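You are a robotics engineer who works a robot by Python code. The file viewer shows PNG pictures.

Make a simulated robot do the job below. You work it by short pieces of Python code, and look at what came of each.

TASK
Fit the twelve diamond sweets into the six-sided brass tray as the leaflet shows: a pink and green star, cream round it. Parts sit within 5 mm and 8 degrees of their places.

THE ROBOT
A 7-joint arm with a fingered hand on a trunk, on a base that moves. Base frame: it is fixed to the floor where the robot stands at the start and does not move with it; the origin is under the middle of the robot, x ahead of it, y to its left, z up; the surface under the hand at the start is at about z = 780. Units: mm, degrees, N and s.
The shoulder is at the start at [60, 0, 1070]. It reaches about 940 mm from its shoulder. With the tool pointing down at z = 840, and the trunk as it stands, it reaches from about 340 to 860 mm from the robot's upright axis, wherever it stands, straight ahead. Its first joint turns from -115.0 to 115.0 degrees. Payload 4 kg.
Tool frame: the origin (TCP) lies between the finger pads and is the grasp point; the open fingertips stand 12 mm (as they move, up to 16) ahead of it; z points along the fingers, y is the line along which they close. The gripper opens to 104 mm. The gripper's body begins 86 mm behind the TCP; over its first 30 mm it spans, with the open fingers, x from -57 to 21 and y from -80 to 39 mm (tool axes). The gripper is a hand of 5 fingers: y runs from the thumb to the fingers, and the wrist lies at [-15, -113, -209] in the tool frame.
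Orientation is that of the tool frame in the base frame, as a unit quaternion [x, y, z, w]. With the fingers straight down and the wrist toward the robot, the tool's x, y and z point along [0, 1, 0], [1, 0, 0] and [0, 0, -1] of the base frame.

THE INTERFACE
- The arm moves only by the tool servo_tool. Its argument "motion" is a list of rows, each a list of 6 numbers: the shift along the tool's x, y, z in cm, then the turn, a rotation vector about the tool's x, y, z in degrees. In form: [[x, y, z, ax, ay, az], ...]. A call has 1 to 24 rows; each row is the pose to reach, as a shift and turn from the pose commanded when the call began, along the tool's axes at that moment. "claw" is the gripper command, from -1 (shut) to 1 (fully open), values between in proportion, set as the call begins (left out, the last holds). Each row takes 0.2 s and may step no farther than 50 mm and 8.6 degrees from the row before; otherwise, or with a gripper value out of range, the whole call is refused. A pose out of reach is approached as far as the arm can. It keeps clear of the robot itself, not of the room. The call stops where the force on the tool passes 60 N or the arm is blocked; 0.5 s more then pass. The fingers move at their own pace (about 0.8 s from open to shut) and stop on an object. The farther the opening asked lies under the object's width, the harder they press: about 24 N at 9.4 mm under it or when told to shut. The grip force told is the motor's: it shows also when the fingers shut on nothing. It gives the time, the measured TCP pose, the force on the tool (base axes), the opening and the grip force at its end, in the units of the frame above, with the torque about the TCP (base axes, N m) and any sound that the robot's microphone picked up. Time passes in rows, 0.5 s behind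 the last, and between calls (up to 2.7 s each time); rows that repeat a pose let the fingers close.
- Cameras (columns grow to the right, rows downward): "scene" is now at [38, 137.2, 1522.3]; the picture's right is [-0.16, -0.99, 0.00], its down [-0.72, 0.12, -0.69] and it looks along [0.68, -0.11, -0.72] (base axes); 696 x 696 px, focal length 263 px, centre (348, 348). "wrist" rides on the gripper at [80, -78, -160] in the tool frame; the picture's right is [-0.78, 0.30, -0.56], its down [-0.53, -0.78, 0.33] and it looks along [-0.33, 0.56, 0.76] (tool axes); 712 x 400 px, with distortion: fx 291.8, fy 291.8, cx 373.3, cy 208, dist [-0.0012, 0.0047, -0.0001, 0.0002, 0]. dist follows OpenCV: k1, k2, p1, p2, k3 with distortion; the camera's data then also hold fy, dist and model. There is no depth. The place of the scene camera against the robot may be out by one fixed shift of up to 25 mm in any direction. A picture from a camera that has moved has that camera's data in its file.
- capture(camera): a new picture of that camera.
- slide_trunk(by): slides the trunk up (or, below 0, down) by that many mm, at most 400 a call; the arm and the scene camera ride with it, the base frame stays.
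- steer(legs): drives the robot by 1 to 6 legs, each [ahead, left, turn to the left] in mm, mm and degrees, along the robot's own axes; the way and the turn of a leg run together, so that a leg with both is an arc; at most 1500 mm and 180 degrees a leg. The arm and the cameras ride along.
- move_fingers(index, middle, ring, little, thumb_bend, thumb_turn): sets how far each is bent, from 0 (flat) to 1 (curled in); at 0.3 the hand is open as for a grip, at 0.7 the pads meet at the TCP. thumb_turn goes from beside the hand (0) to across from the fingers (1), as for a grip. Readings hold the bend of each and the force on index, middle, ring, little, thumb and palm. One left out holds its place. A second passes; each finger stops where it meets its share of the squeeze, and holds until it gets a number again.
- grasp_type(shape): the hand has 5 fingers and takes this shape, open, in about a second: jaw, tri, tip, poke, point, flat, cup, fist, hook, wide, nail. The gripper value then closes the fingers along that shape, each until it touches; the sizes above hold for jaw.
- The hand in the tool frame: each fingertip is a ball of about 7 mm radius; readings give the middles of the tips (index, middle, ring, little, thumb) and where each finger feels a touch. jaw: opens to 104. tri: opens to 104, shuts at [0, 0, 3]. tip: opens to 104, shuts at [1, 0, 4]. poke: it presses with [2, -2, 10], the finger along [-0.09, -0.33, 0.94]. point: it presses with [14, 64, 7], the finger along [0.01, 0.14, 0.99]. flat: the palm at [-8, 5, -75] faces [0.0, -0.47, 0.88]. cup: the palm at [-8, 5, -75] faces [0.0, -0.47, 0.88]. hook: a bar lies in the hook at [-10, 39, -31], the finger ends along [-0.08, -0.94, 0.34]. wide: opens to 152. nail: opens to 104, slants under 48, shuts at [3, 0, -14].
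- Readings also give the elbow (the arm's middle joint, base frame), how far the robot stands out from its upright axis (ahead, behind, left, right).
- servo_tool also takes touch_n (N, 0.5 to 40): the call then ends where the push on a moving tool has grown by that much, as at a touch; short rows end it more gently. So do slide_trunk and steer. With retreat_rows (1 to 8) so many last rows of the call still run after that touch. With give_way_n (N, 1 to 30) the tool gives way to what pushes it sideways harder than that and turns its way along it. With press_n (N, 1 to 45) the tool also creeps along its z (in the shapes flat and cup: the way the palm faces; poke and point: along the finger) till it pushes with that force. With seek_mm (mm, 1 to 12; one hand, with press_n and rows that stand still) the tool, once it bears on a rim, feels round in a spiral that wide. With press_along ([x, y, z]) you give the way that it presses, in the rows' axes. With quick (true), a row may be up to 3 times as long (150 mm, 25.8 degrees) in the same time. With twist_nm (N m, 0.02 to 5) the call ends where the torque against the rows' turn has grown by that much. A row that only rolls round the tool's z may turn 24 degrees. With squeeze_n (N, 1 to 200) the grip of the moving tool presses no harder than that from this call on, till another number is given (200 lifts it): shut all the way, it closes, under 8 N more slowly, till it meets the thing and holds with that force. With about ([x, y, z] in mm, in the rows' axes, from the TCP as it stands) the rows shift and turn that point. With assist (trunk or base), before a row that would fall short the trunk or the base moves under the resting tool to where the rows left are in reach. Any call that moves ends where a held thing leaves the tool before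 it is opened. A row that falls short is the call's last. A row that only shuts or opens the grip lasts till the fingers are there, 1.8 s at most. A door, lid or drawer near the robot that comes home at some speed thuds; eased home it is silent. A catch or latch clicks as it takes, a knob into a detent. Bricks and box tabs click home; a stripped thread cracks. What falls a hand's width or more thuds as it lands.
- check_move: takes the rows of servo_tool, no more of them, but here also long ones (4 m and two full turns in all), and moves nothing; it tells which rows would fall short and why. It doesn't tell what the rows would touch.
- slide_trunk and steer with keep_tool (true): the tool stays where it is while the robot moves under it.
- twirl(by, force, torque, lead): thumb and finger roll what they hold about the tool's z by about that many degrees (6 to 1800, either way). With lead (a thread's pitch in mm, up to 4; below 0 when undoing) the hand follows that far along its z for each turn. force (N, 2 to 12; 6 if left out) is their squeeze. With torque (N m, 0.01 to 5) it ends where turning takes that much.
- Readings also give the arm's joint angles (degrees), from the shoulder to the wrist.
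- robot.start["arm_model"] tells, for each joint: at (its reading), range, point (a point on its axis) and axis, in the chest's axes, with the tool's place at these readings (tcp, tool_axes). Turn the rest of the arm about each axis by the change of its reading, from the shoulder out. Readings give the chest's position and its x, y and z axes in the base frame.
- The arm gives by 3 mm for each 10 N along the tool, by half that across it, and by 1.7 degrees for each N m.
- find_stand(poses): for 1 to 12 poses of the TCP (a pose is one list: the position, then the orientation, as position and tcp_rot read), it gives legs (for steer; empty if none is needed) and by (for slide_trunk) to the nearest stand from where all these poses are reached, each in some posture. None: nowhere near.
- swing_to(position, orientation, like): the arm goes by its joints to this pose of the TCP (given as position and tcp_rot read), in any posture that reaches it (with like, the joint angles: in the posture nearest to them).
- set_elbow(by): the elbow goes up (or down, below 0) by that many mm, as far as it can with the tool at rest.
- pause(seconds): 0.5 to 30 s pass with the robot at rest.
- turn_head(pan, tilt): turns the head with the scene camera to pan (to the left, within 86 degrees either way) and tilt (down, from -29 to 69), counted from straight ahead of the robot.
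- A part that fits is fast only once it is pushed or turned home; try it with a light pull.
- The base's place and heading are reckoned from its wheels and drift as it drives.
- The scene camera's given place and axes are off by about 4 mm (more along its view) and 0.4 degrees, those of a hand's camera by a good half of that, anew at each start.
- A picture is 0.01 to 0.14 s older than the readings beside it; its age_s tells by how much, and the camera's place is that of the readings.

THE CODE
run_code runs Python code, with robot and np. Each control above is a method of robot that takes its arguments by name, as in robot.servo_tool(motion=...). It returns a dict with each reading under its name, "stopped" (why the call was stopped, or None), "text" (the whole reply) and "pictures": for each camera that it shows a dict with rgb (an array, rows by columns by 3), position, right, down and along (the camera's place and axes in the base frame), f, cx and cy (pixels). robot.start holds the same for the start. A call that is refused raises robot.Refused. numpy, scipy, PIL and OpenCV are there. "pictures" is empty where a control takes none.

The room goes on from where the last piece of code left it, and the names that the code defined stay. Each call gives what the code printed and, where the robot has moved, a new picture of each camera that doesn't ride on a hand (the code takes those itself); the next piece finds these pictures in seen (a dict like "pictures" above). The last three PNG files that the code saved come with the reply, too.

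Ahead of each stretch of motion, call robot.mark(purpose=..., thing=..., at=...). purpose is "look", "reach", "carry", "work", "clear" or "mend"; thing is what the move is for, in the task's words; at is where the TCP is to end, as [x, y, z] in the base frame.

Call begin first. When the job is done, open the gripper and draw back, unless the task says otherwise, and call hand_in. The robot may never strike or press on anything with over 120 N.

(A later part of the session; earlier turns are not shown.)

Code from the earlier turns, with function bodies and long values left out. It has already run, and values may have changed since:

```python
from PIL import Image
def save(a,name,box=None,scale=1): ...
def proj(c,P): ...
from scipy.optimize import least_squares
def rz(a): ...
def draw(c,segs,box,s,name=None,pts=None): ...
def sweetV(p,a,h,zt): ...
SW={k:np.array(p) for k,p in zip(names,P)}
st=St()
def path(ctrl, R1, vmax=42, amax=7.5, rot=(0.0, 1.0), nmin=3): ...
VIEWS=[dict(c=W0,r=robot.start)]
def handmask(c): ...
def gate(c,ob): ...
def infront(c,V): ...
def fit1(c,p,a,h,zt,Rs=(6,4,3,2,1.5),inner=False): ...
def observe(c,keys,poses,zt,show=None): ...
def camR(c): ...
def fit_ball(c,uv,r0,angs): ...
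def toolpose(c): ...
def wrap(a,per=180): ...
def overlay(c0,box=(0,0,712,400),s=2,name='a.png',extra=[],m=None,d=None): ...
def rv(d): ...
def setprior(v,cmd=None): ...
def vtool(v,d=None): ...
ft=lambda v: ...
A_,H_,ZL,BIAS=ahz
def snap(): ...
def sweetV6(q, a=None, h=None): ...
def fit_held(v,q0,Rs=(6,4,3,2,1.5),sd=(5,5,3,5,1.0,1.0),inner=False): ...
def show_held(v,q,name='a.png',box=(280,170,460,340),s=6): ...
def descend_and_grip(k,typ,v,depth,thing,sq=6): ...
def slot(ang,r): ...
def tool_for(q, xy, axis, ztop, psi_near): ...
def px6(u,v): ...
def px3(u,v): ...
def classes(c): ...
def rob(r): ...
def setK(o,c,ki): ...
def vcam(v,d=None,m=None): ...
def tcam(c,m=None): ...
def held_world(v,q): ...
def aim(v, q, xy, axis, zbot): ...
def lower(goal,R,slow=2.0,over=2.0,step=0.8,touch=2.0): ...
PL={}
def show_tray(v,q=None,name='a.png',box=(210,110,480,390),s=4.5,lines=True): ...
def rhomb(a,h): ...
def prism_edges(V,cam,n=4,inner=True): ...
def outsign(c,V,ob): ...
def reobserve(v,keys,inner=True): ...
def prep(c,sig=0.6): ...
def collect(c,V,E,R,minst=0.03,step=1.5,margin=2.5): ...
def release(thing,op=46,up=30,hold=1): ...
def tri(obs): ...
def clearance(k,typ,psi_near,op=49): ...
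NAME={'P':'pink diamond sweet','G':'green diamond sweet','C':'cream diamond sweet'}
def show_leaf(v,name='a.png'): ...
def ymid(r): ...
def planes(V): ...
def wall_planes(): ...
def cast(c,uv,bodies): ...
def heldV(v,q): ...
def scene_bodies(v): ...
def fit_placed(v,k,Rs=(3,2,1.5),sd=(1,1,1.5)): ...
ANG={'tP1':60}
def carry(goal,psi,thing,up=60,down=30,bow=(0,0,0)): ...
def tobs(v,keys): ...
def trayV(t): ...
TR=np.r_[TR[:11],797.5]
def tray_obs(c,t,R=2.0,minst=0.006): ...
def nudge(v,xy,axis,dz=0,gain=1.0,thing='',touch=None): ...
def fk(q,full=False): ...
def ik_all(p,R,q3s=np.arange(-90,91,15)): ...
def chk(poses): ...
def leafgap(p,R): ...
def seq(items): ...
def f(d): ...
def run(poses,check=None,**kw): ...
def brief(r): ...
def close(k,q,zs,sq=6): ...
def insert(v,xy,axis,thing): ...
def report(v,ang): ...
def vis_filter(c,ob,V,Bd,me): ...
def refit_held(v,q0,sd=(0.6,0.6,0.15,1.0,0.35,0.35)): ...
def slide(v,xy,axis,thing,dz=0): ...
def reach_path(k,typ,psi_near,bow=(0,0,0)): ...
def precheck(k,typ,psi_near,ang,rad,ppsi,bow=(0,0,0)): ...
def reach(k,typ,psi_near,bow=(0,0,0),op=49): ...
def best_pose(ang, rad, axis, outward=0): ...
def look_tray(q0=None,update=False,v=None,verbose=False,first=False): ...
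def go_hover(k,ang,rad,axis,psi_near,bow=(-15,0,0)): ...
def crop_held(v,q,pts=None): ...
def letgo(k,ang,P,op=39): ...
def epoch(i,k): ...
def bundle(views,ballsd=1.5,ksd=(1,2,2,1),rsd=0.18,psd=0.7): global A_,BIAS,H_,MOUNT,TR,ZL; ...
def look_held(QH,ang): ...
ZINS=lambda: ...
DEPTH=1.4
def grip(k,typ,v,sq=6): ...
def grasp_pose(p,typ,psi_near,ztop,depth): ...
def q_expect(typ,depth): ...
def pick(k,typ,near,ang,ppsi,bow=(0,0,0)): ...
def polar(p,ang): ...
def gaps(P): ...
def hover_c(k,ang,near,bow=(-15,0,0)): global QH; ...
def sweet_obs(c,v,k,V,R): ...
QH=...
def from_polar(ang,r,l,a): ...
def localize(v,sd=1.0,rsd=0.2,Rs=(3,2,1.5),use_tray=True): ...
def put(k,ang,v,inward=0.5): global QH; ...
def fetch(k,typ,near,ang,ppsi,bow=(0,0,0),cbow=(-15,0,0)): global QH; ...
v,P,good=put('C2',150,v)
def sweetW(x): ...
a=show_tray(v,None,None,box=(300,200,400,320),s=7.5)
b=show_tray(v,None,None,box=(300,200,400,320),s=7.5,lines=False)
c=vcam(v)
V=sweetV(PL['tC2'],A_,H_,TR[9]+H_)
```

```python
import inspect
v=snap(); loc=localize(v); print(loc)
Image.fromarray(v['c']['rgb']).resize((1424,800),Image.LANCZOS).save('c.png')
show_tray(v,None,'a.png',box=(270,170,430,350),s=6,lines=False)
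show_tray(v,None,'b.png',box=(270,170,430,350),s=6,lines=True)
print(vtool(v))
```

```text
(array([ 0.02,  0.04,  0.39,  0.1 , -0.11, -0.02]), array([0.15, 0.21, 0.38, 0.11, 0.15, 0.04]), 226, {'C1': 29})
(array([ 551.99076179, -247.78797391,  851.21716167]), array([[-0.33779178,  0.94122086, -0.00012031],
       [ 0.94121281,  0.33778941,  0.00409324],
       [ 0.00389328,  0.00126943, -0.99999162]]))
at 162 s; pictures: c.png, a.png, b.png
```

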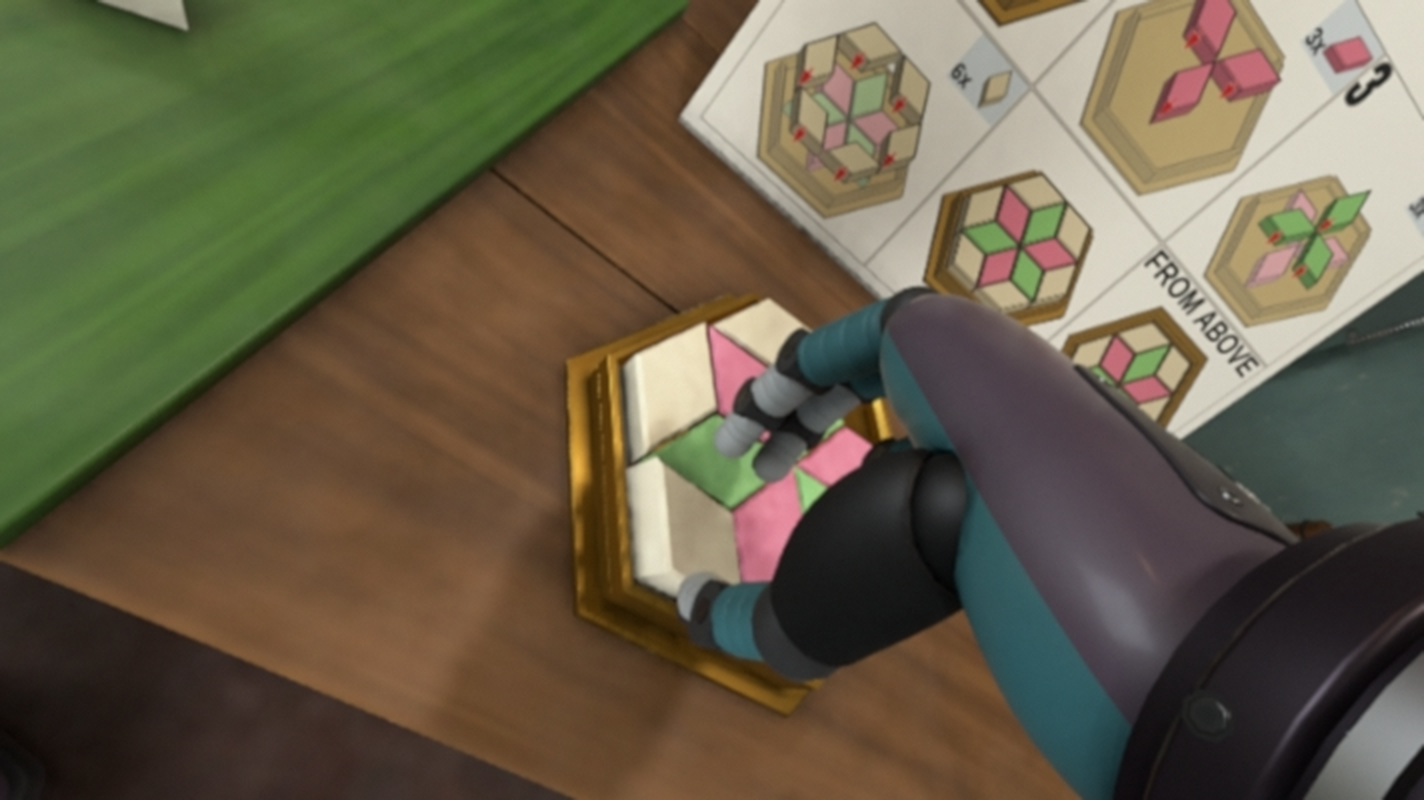

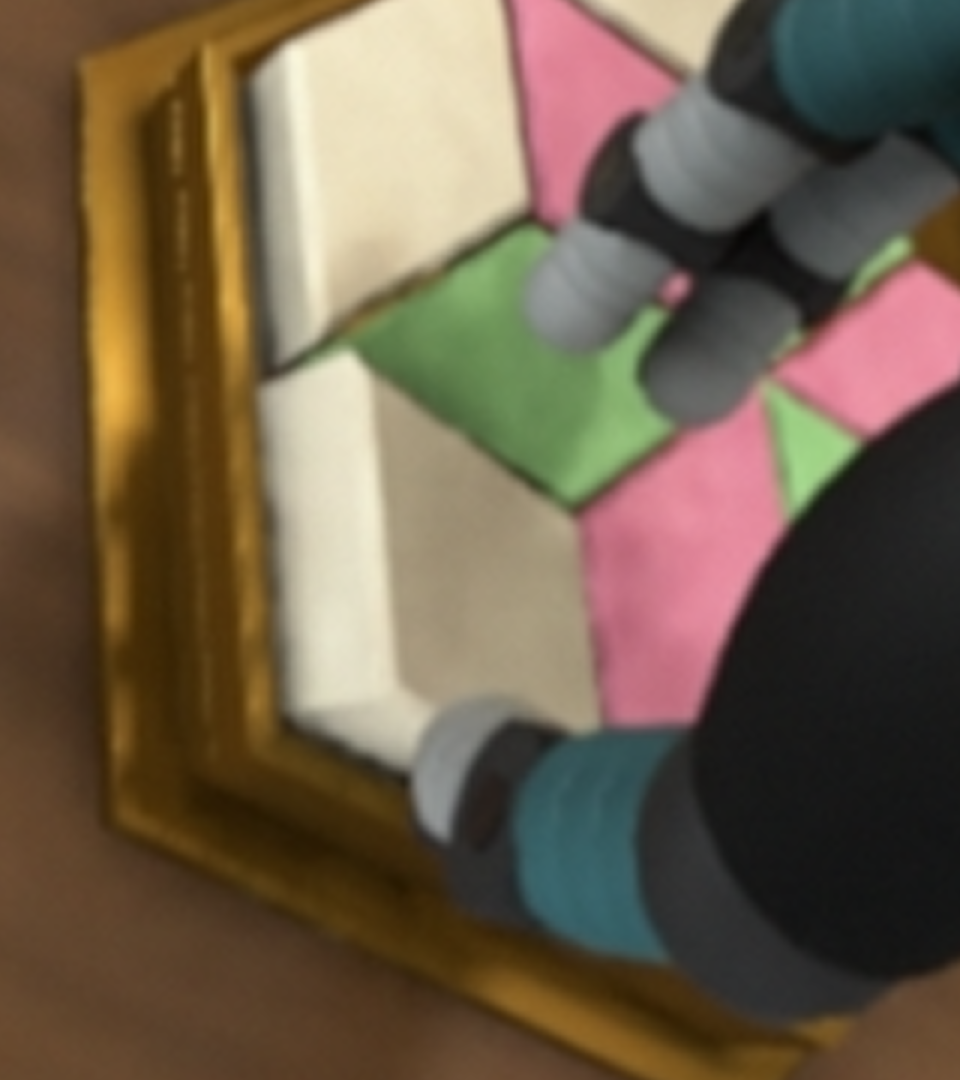

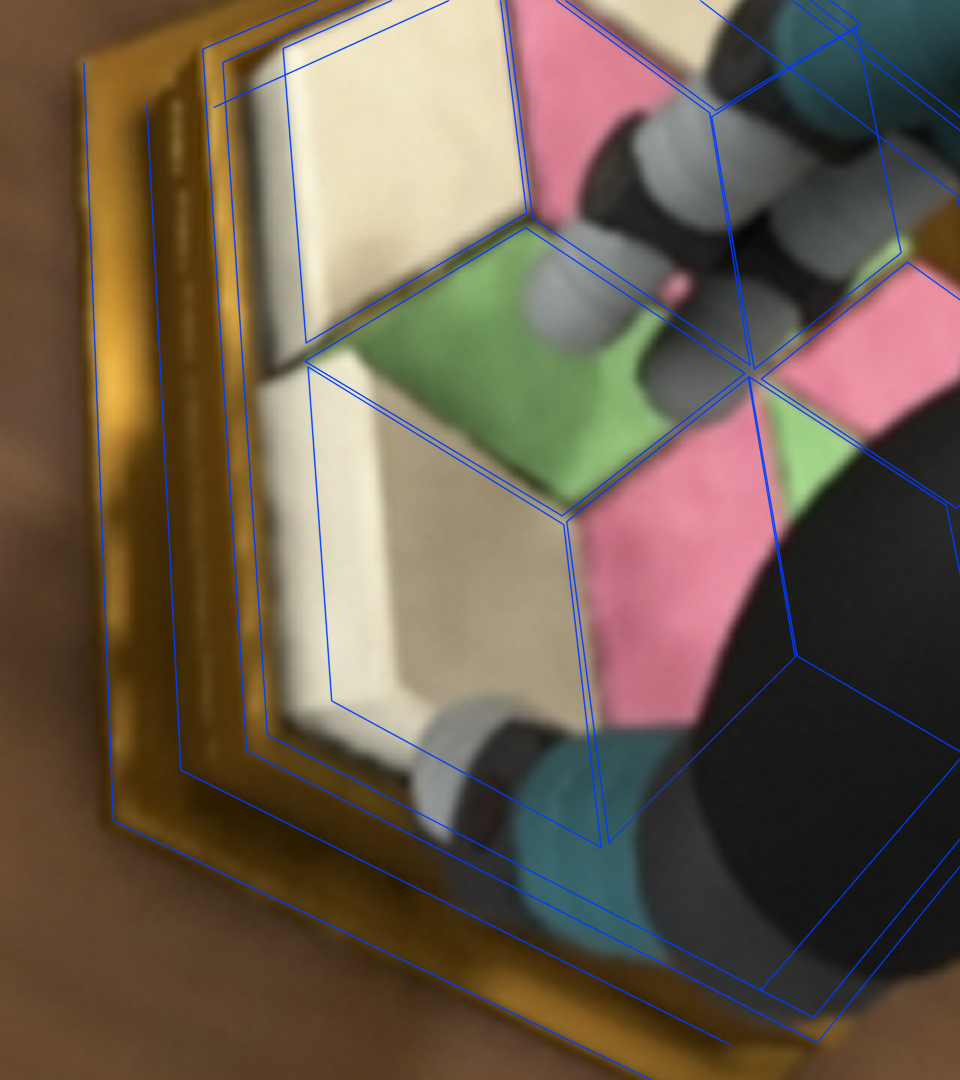

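```python
c=vcam(v); Vc3=v
def unc(p,box=(270,170),s=6): return np.array([(p[0]-(s-1)/2)/s+box[0],(p[1]-(s-1)/2)/s+box[1]])
x0=np.r_[PL['tC2'][:2],TR[9]+H_,PL['tC2'][2],0,0]
print(sweetW(x0).round(1))
obs={0:(335,352),8:(362,368),1:(383,703),9:(403,690),11:(578,518),4:(260,385),5:(285,716)}
def res(x):
    V=sweetW(x); return np.r_[np.concatenate([proj(c,V[i])-unc(p) for i,p in obs.items()])/0.6,(x[:2]-x0[:2])/2,(x[3]-x0[3])/2]
s=least_squares(res,x0+[0,0,4,0,0,0]); print(s.x.round(2),s.fun.round(1)); V=sweetW(s.x); print(V.round(1)); XC2=s.x
draw(c,[(V[i],V[j]) for i,j in [(0,1),(1,2),(2,3),(3,0),(8,9),(9,10),(10,11),(11,8),(4,5),(5,6),(0,4),(1,5)]],(270,170,430,350),6,'a.png');
for i in range(4,8):
    d=rz(-TR[2])[:2,:2]@(V[i,:2]-TR[:2]); print(i,[round(float(d@[np.cos(np.radians(a)),np.sin(np.radians(a))]),1) for a in (120,180)],V[i,2].round(1))
print(TR)
```

```text
[[ 559.9 -218.   814.1]
 [ 533.5 -248.6  814.1]
 [ 546.8 -286.8  814.1]
 [ 573.2 -256.2  814.1]
 [ 559.9 -218.   795.2]
 [ 533.5 -248.6  795.2]
 [ 546.8 -286.8  795.2]
 [ 573.2 -256.2  795.2]
 [ 559.3 -221.3  815.8]
 [ 535.4 -249.   815.8]
 [ 547.4 -283.5  815.8]
 [ 571.3 -255.8  815.8]]
[ 553.21 -252.76  822.13   82.45    7.22    6.11] [ 1.6 -0.4  0.5  1.  -0.9 -0.7 -0.8 -0.5  1.  -0.5 -1.7  0.6  0.3  0.5 -0.1 -0.2  1.6]
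[[ 558.  -218.3  826. ]
 [ 533.3 -250.3  824.6]
 [ 548.4 -287.2  818.3]
 [ 573.1 -255.3  819.7]
 [ 556.  -215.9  807.4]
 [ 531.3 -247.9  805.9]
 [ 546.4 -284.9  799.6]
 [ 571.1 -252.9  801. ]
 [ 557.7 -221.8  827.3]
 [ 535.4 -250.7  826. ]
 [ 549.  -284.1  820.3]
 [ 571.4 -255.2  821.6]]
4 [75.9, 39.6] 807.4
5 [74.0, 73.7] 805.9
6 [38.6, 71.9] 799.6
7 [40.4, 37.9] 801.0
[ 615.12544783 -263.51656659   19.67257334   73.1916446    76.11132886   78.84628849   79.46033073   88.32930627  785.0019356   795.17251374  804.78395883
  793.93735982]
at 162 s; pictures: a.png
```

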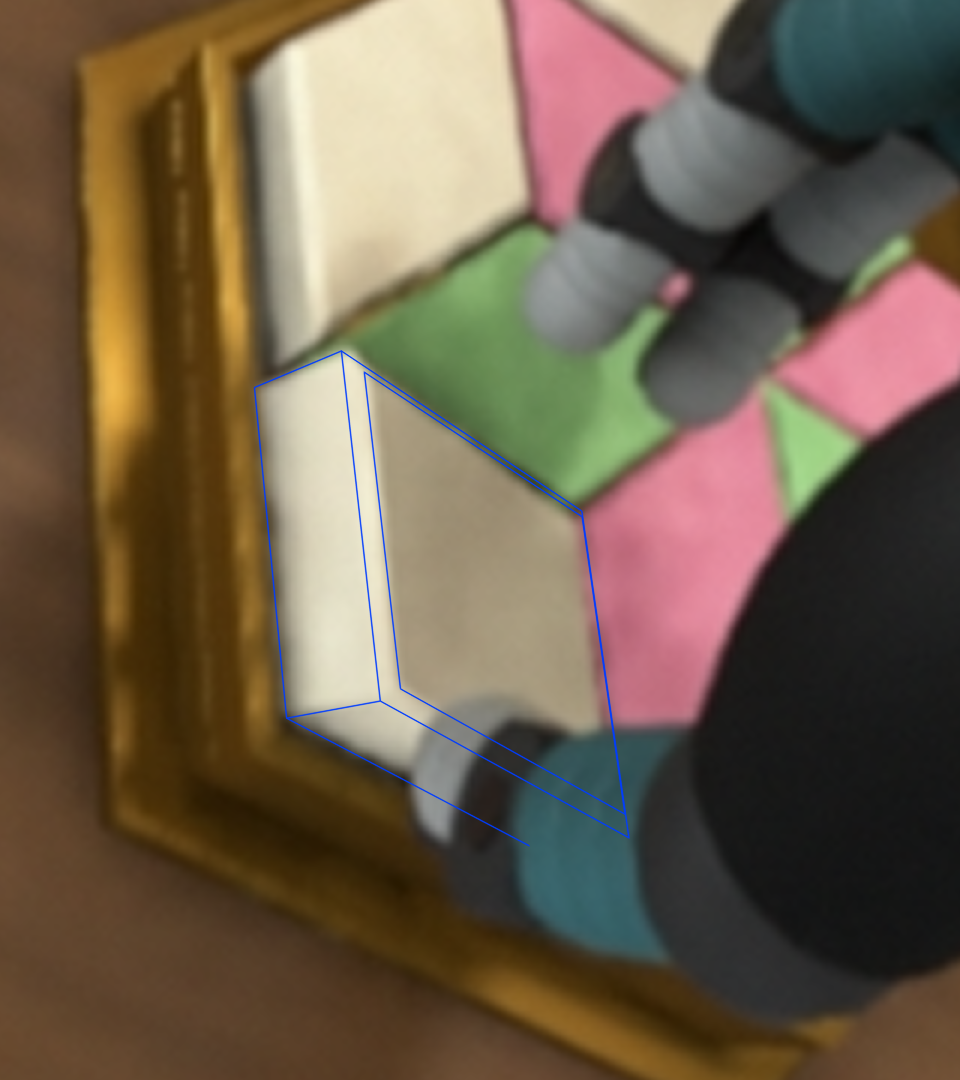

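```python
tp,tR=vtool(v); th=tp+tR@np.array([-0.5,-28.8,3.5]); print('thumb',th)
d=np.array([543.5,-245.5])-th[:2]; off=st.p[2]-tp[2]
g=np.r_[st.p[:2]+d,829.0+off]
robot.mark(purpose='mend',thing=NAME['C'],at=[float(x) for x in g])
top=np.r_[g[:2],840.5+off]
poses=path([np.r_[g[:2],st.p[2]],top],st.R,vmax=9)
poses+=[(np.r_[g[:2],z+off],st.R) for z in np.arange(839,828.9,-1.43)]
print(len(poses))
r=run(poses,touch_n=6)
print(r['text'])
v=snap(); print(localize(v)); print(vtool(v)[0])
a=show_tray(v,None,None,box=(250,170,430,380),s=4,lines=False); b=show_tray(v,None,None,box=(250,170,430,380),s=4,lines=True); save(np.hstack([a,b]),'a.png')
```

```text
thumb [ 525.05207595 -257.9725891   847.67868478]
12
t 164.6 pos [ 570.1 -234.8  828.6] yaw 19.7 err [-0.7  1.2  0.1] F [-0.3, -0.7, -0.4] open 38.1 ff [0.0, 0.0, 0.1] q [50, 51, 22, 89, 34, 26, -88] | stopped None 
time_s: 164.6
position: [570.1, -234.8, 828.6]
tcp_rot: [0.576, 0.818, 0.001, -0.003]
wrist_force: [-0.3, -0.7, -0.4]
ft_torque: [0.02, 0.02, -0.03]
opening: 38.1
gripper_force: 0.1
shape: tri
bend: [0.55, 0.55, 0.95, 0.96, 0.56, 1.0]
finger forces: [0.0, 0.0, 0.1, 0.0, 0.1, 0.1]
fingertips: [[9.1, 27.0, 3.5], [-8.6, 26.3, 4.7], [-25.3, -7.0, -55.0], [-37.5, -6.7, -62.8], [-0.5, -28.8, 3.5]]
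joint angles: [50.2, 51.4, 21.8, 88.8, 34.5, 25.8, -88.1]
elbow: [236.1, -209.3, 1288.0]
joints allow a turn about the tool's z of: [50.0, -140.0]
trunk travel left (down, up): [-650.0, 340.0]
robot x, y, heading: [0.6, -1.6, 0.0]
stands out: [636.0, 276.0, 276.0, 344.0]
chest position: [1.3, -0.7, 1070.1]
chest axes: [[1.0, 0.0, -0.0015], [0.0, 1.0, 0.0006], [0.0015, -0.0006, 1.0]]
head pan, tilt: [-9.3, 46.4]
(array([-0.13, -0.18, -0.28,  0.22, -0.1 , -0.17]), array([0.11, 0.14, 0.24, 0.11, 0.15, 0.1 ]), 342, {})
[ 570.39691233 -235.57295251  828.45160199]
at 165 s; pictures: scene, a.png
```

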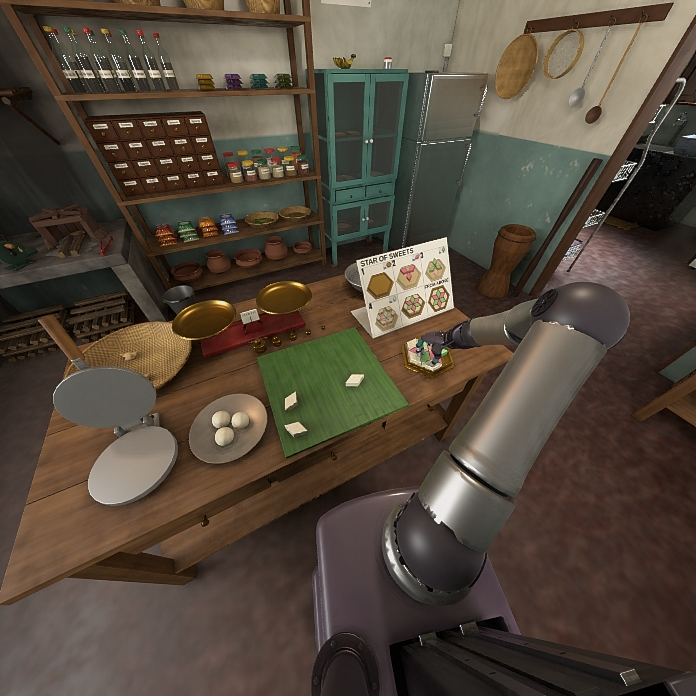

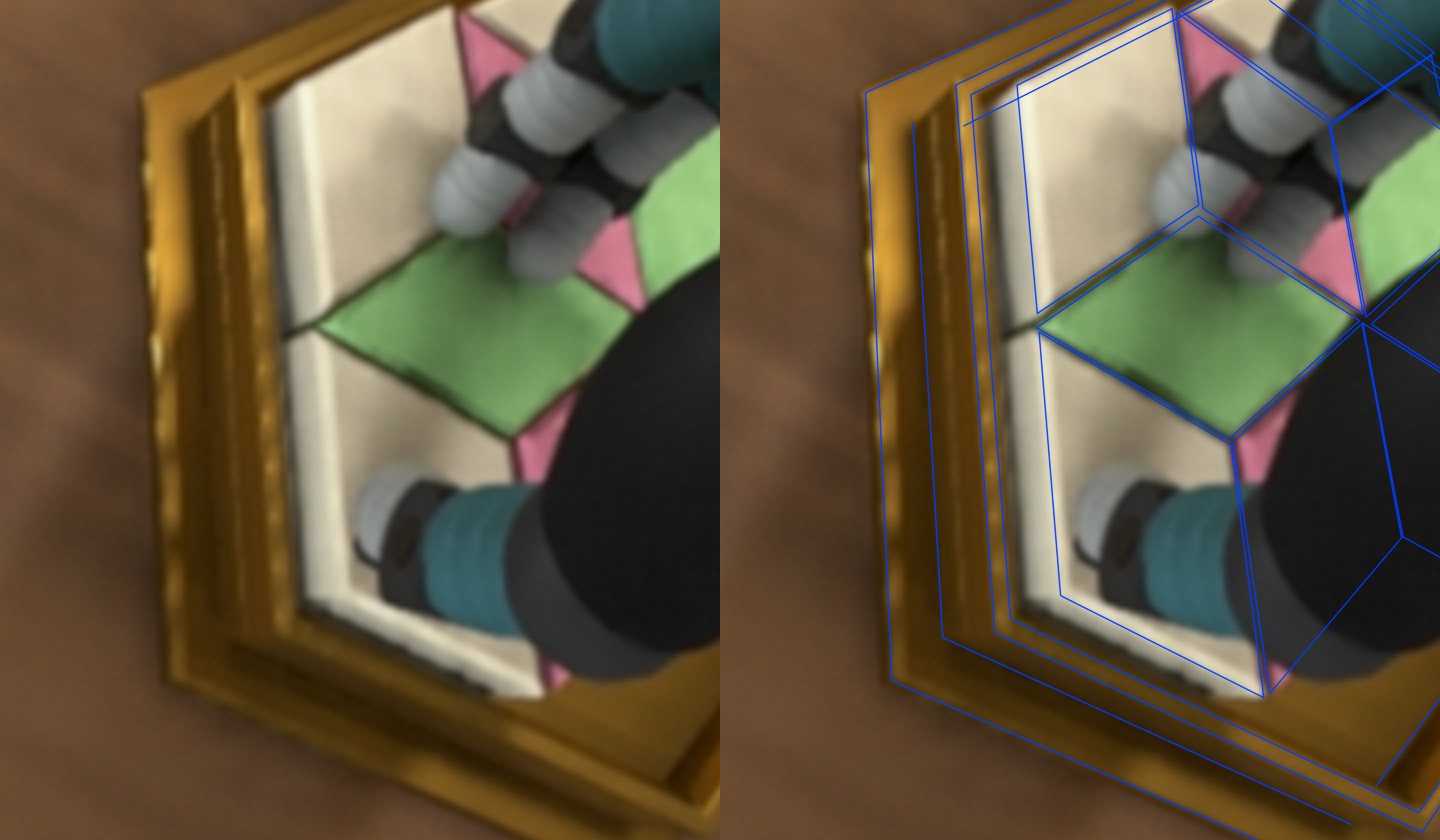

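```python
v=look_tray(update=True,v=v,verbose=True)
for k in PL: print(k,polar(PL[k],ANG[k]))
print(gaps(np.r_[slot(210,62.4),TR[2]+300]),gaps(np.r_[slot(270,62.4),TR[2]+360]),gaps(np.r_[slot(330,62.4),TR[2]+420]))
```

```text
loc [-0.13 -0.18 -0.28  0.22 -0.1  -0.17] 342 {}
   tP1 [36.53 -0.14 -0.03] -> [36.53 -0.14 -0.03] 0 9 None
   tP2 [36.19 -0.55  0.59] -> [36.19 -0.55  0.59] 0 9 None
   tP3 [36.07 -0.38  0.58] -> [36.07 -0.38  0.58] 0 9 None
   tG1 [34.78 -0.71  0.87] -> [34.78 -0.71  0.87] 0 9 None
   tG3 [36.9   0.15  0.3 ] -> [36.9   0.15  0.3 ] 0 9 None
   tG2 [35.7  0.7  0.6] -> [35.7  0.7  0.6] 0 9 None
   tC4 [63. -1.  0.] -> [62.9  -1.09  1.05] 41 0.05 [0.17 0.19 0.3 ]
   tC3 [62.59 -0.64  0.11] -> [62.59 -0.64  0.11] 0 9 None
   tC2 [62.77  0.14 -0.46] -> [63.59 -0.58 -0.33] 67 0.12 [0.04 0.1  0.22]
tP1 [36.53 -0.14 -0.03]
tP2 [36.19 -0.55  0.59]
tP3 [36.07 -0.38  0.58]
tG1 [34.78 -0.71  0.87]
tG3 [36.9   0.15  0.3 ]
tG2 [35.7  0.7  0.6]
tC4 [62.98 -1.02  0.32]
tC3 [62.59 -0.64  0.11]
tC2 [63.31 -0.19 -0.4 ]
{'tP2': 1.091, 'tG1': 0.878, 'w180': 0.85, 'w240': 0.85} {'tP3': 0.558, 'tG1': 1.79, 'w240': 0.85, 'w300': 0.85} {'tP3': 1.007, 'tG2': 1.672, 'w0': 0.85, 'w300': 0.85}
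at 165 s; pictures: none, as the robot has not moved
```

```python
v=fetch('C5','B',32,210,19.7,bow=(0,0,22))
```

```text
15 every row is in reach
t 168.8 pos [490.8 232.8 843.3] yaw 31.4 err [ 1.7  0.3 -2.1] F [0.1, -0.1, 0.3] open 46.7 ff [0.0, 0.1, 0.0] q [-1, 39, 28, 115, 52, -12, -68] | stopped None 
loc (array([ 1.08,  0.02, -2.22,  0.2 , -0.18, -0.16]), array([0.06, 0.12, 0.19, 0.18, 0.17, 0.06]), 0, {'C5': 114, 'C6': 65})
target [ 0.14  0.24 -0.92] 125 0.57 ok True
t 170.3 pos [488.5 234.3 817.5] yaw 31.4 err [ 1.3  1.5 -0.7] F [0.3, 0.2, -0.6] open 46.7 ff [0.0, 0.1, 0.0] q [2, 44, 32, 115, 46, -17, -65] | stopped None 
before closing [  3.9   1.1   4.5 -60.3   2.1  -0.1] 143 0.48 zs None
NOT closing
at 170 s; pictures: scene, a.png, b.png
```

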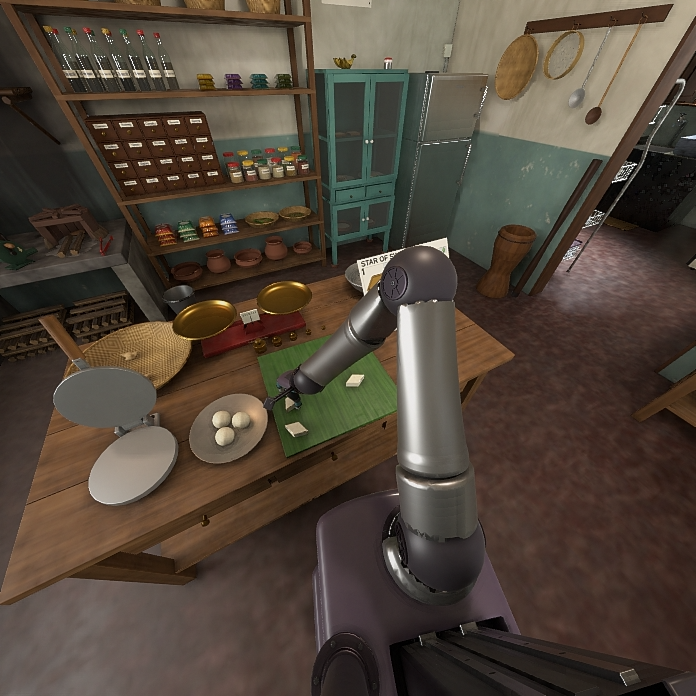

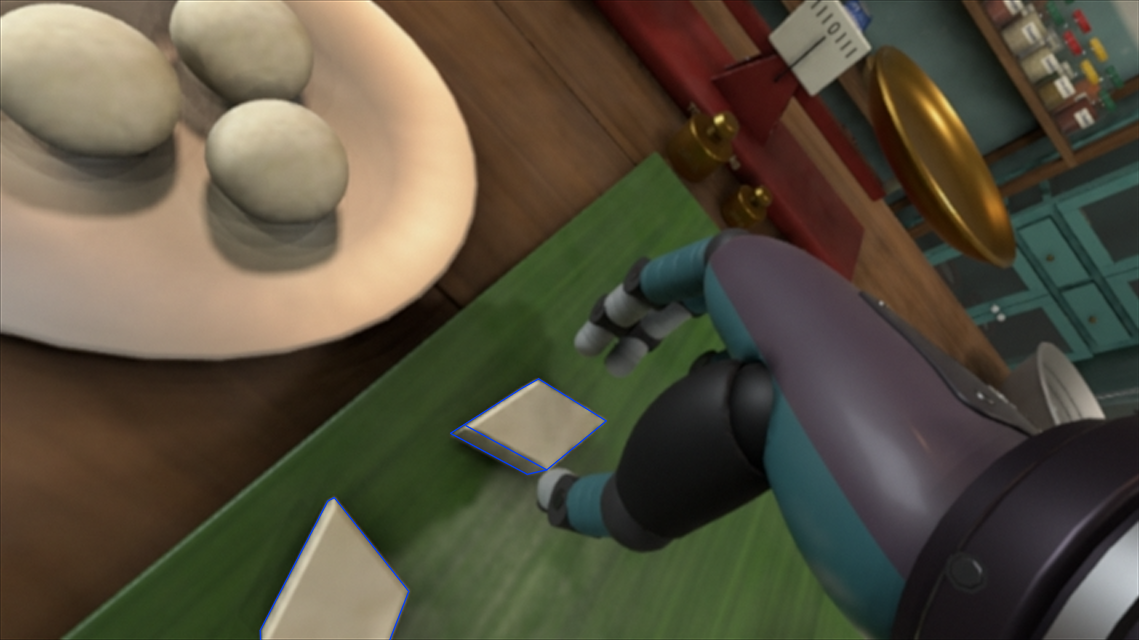

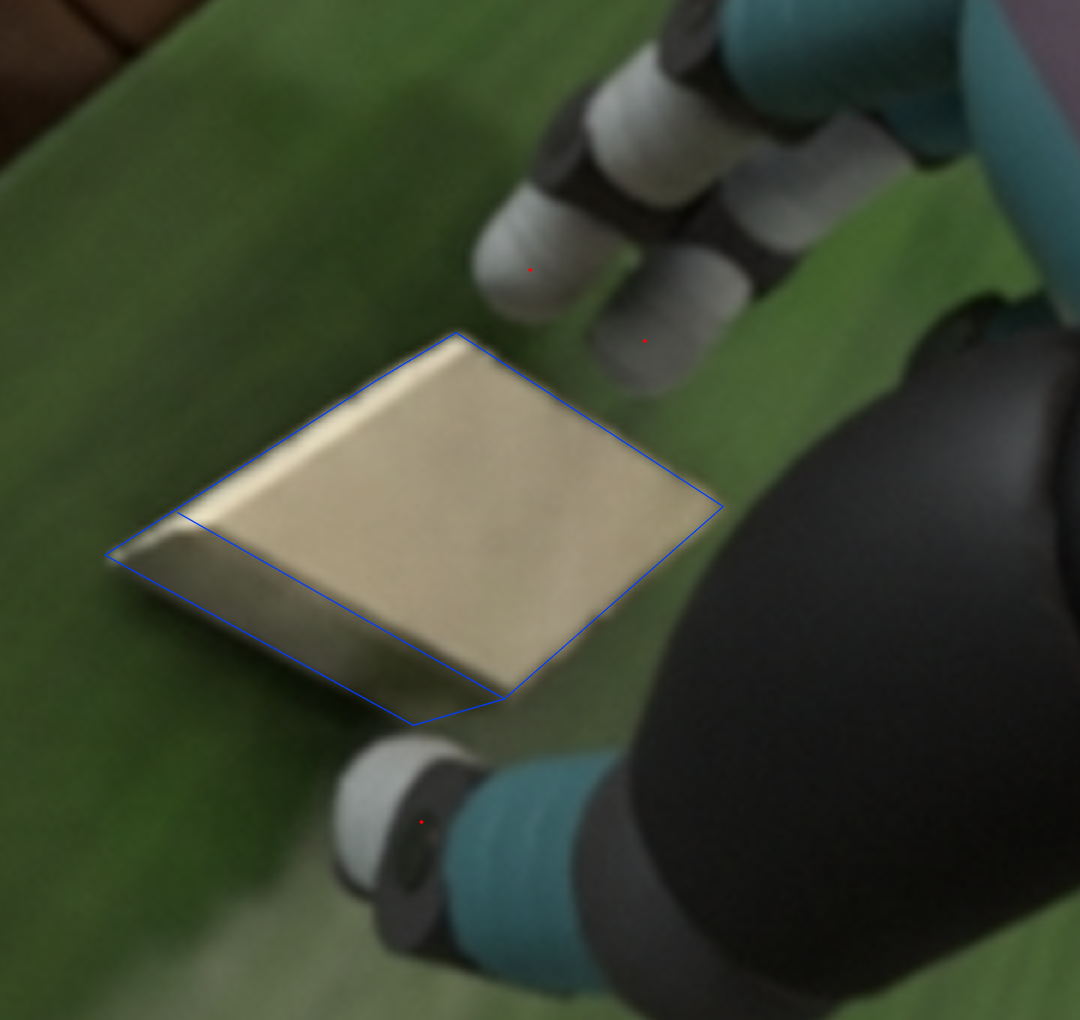

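```python
v=VIEWS[-1]; qe=q_expect('B',DEPTH); print('expect',qe,DEPTH)
for inn in (True,False):
    q,n,e,sd=fit_held(v,qe,inner=inn,sd=(5,5,3,5,0.3,0.3)); print(inn,q.round(2),n,round(e,2),sd.round(2))
print('prior tool',vtool(v)[0],st.p,st.last['position'])
show_held(v,q,'b.png');
Image.fromarray(v['c']['rgb']).resize((1424,800),Image.LANCZOS).save('c.png')
```

```text
expect [  4.    0.2   2.5 -60.    0.    0. ] 1.4
True [  3.32   1.64   5.47 -60.17   2.06  -0.12] 143 0.56 [0.23 0.2  0.4  0.21 0.25 0.27]
False [  3.94   0.63   4.86 -59.53   0.01  -0.23] 105 0.15 [0.21 0.17 0.35 0.19 0.29 0.28]
prior tool [487.44595026 233.59854063 817.91609075] [487.20391735 232.77031399 818.1851085 ] [488.5, 234.3, 817.5]
at 170 s; pictures: b.png, c.png
```

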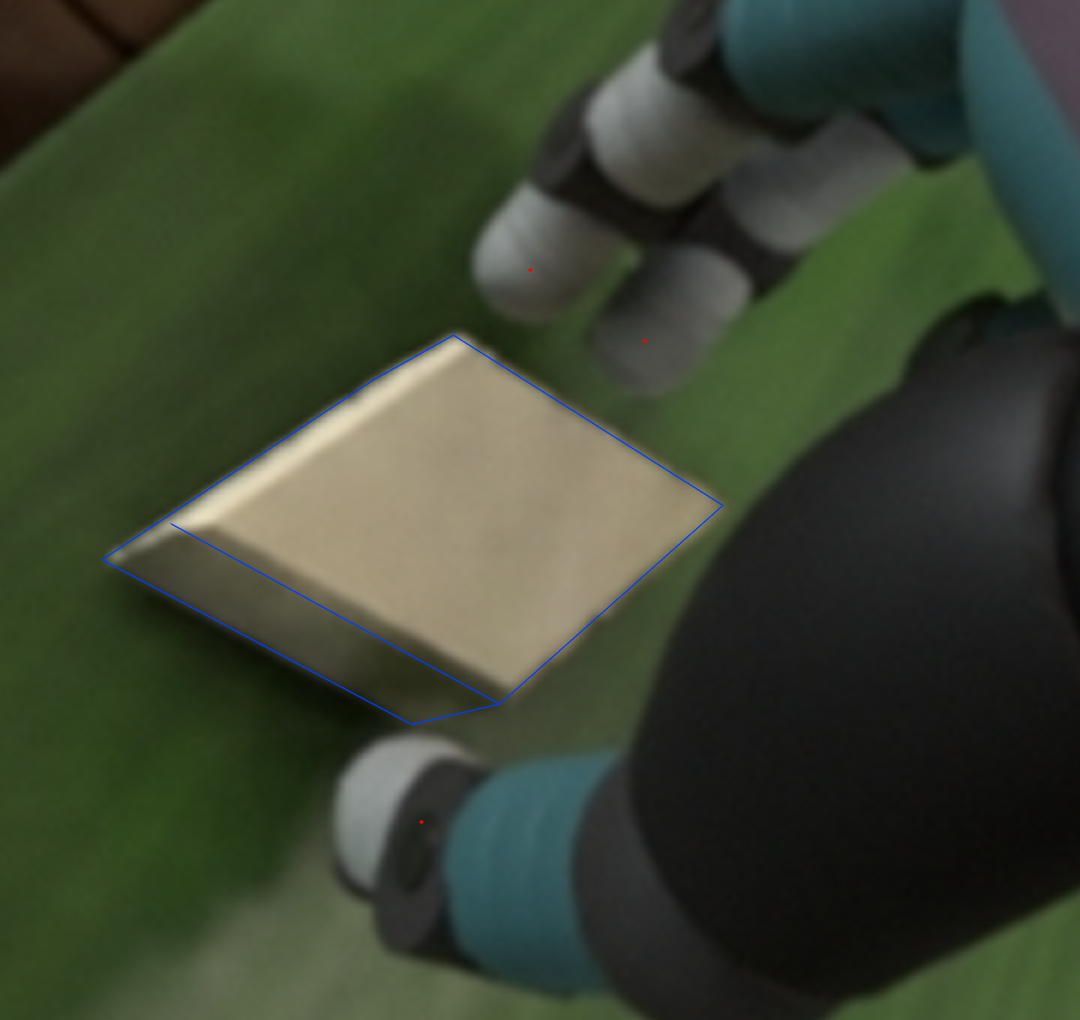

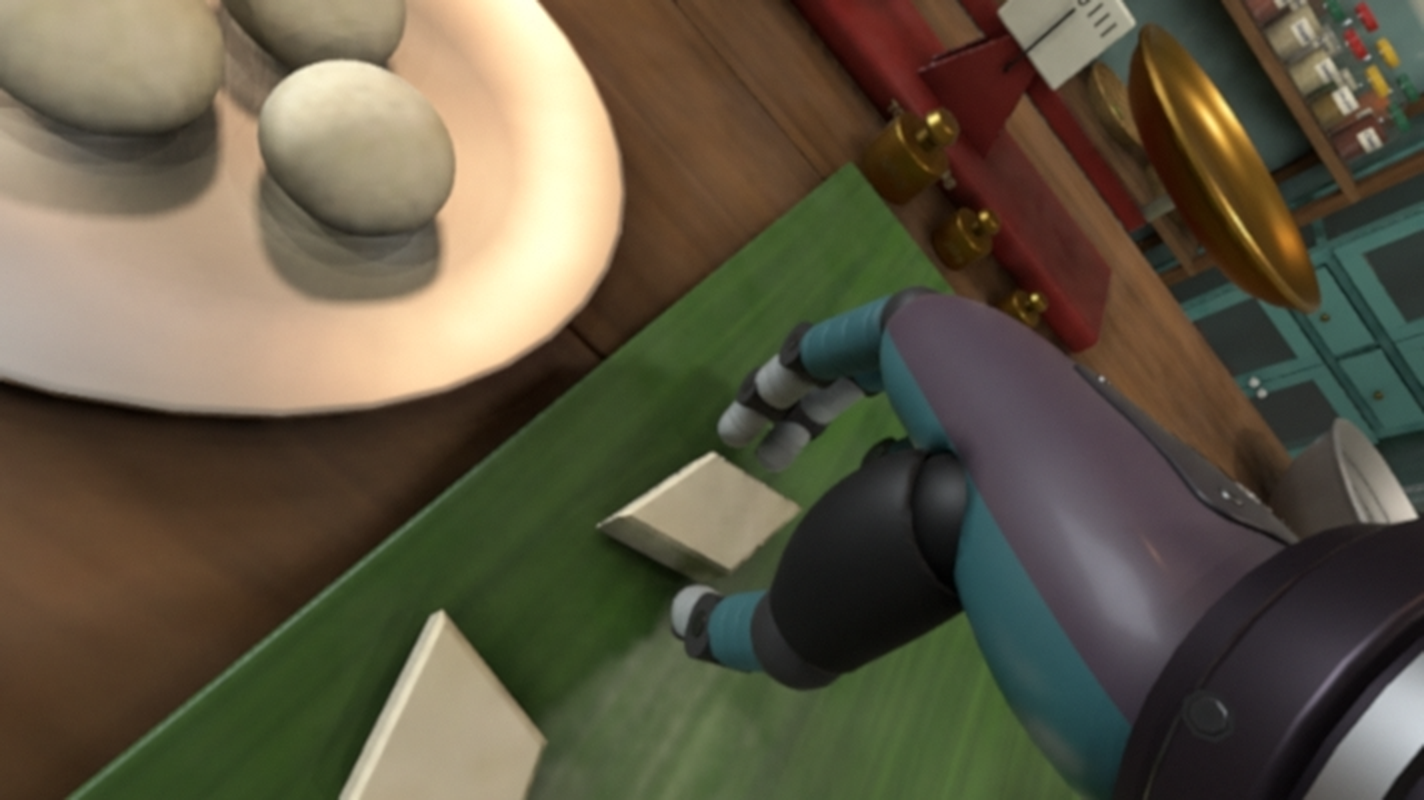

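```python
g=st.p+[0,0,-2.7]
robot.mark(purpose='reach',thing=NAME['C'],at=[float(x) for x in g])
r=run([(g,st.R)])
v=snap(); q,n,e,sd=fit_held(v,qe,inner=False,sd=(5,5,3,5,0.3,0.3)); print(q.round(2),n,round(e,2),vtool(v)[0][2]-ZL-H_)
zs=(q[2]+vtool(v)[0][2]-ZL-H_)/2
if 1.0<zs<3.6:
    r=run([(st.p,st.R)],claw=-1,squeeze_n=6); v=snap(); q[2]=zs
    q,n,e,sd=fit_held(v,q,Rs=(3,2,1.5),inner=False,sd=(5,5,0.25,5,0.5,0.5)); print('held',q.round(2),n,round(e,2),'finger mid %.2f'%ymid(r),r['finger forces']); show_held(v,q,'b.png',s=4)
    QH=q.copy()
```

```text
t 170.9 pos [489.1 231.6 815.2] yaw 31.4 err [ 1.9 -1.2 -0.3] F [0.0, -0.3, -0.3] open 46.7 ff [0.1, 0.0, 0.0] q [2, 45, 32, 115, 46, -17, -65] | stopped None 
[  4.77   0.21   1.51 -59.47   0.02  -0.27] 108 0.14 2.108765738971563
t 172.5 pos [489.1 231.7 815.4] yaw 31.4 err [ 1.9 -1.1 -0.1] F [-0.1, -0.2, 0.4] open 29.1 ff [3.5, 2.8, 6.3] q [2, 45, 32, 115, 46, -17, -65] | stopped None 
held [  4.57  -0.51   1.98 -59.69   0.1   -0.53] 70 0.16 finger mid -1.03 [3.5, 2.8, 0.0, 0.0, 6.3, 0.0]
at 172 s; pictures: scene, b.png
```

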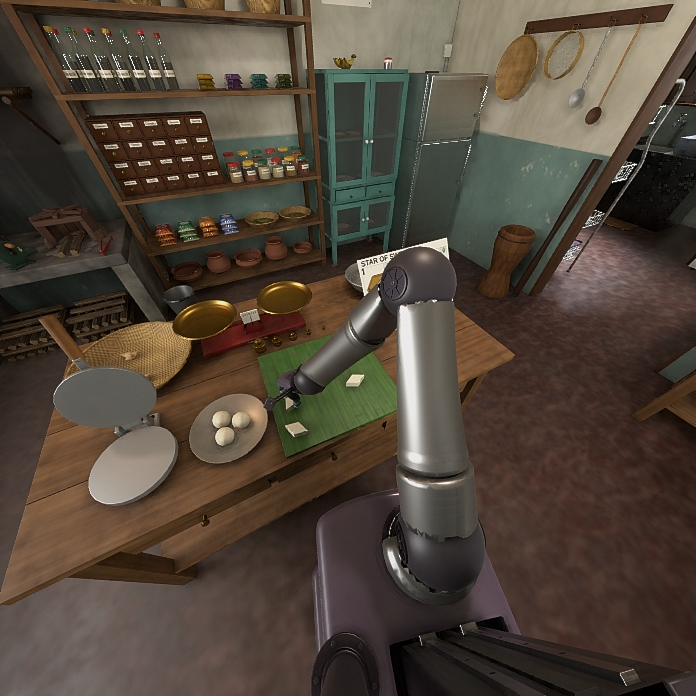

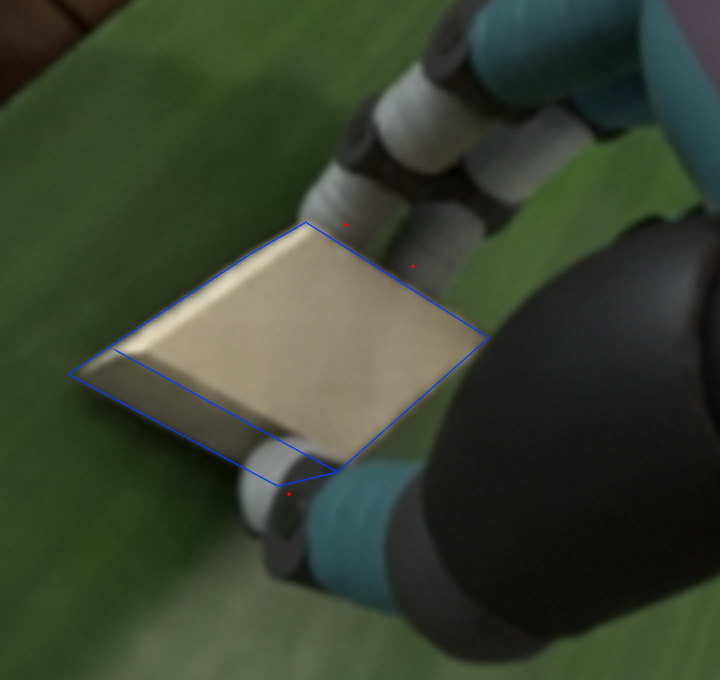

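```python
SW.pop('C5')
v=hover_c('C5',210,19.7,(-15,0,0))
```

```text
t 177.5 pos [ 576.1 -317.   844.8] yaw 19.1 err [ 0.7 -0.2  1.3] F [0.0, 0.3, -0.1] open 28.9 ff [3.4, 2.7, 6.0] q [56, 56, 23, 76, 25, 35, -83] | stopped None 
loc [-0.57 -0.33  0.83 -0.05 -0.31 -0.03] 202 {'tP2': 24}
held [  3.97  -0.43   1.92 -59.68   0.28  -0.67] 71 0.15 change [-0.61  0.08 -0.06  0.01  0.17 -0.14]
   tP2 [36.19 -0.55  0.59] -> [35.65 -1.61  3.27] 22 0.34 [0.99 0.21 0.63]
   tP3 [36.07 -0.38  0.58] -> [36.42  0.25  0.75] 12 0.07 [0.38 0.94 0.91]
   tG2 [35.7  0.7  0.6] -> [36.2  -0.14  0.82] 12 0.04 [0.65 0.78 0.73]
   tC3 [62.59 -0.64  0.11] -> [63.55 -1.7   1.31] 25 0.04 [0.2  0.39 0.59]
   tC2 [63.31 -0.19 -0.4 ] -> [63.85  0.2   1.  ] 54 0.48 [0.19 0.46 0.31]
polar [65.46  0.44 -0.23] tcp z 845.2 gaps {'tP2': 3.839, 'tG1': 3.3, 'w180': -1.622, 'w240': -2.139}
at 177 s; pictures: scene, b.png, a.png
```

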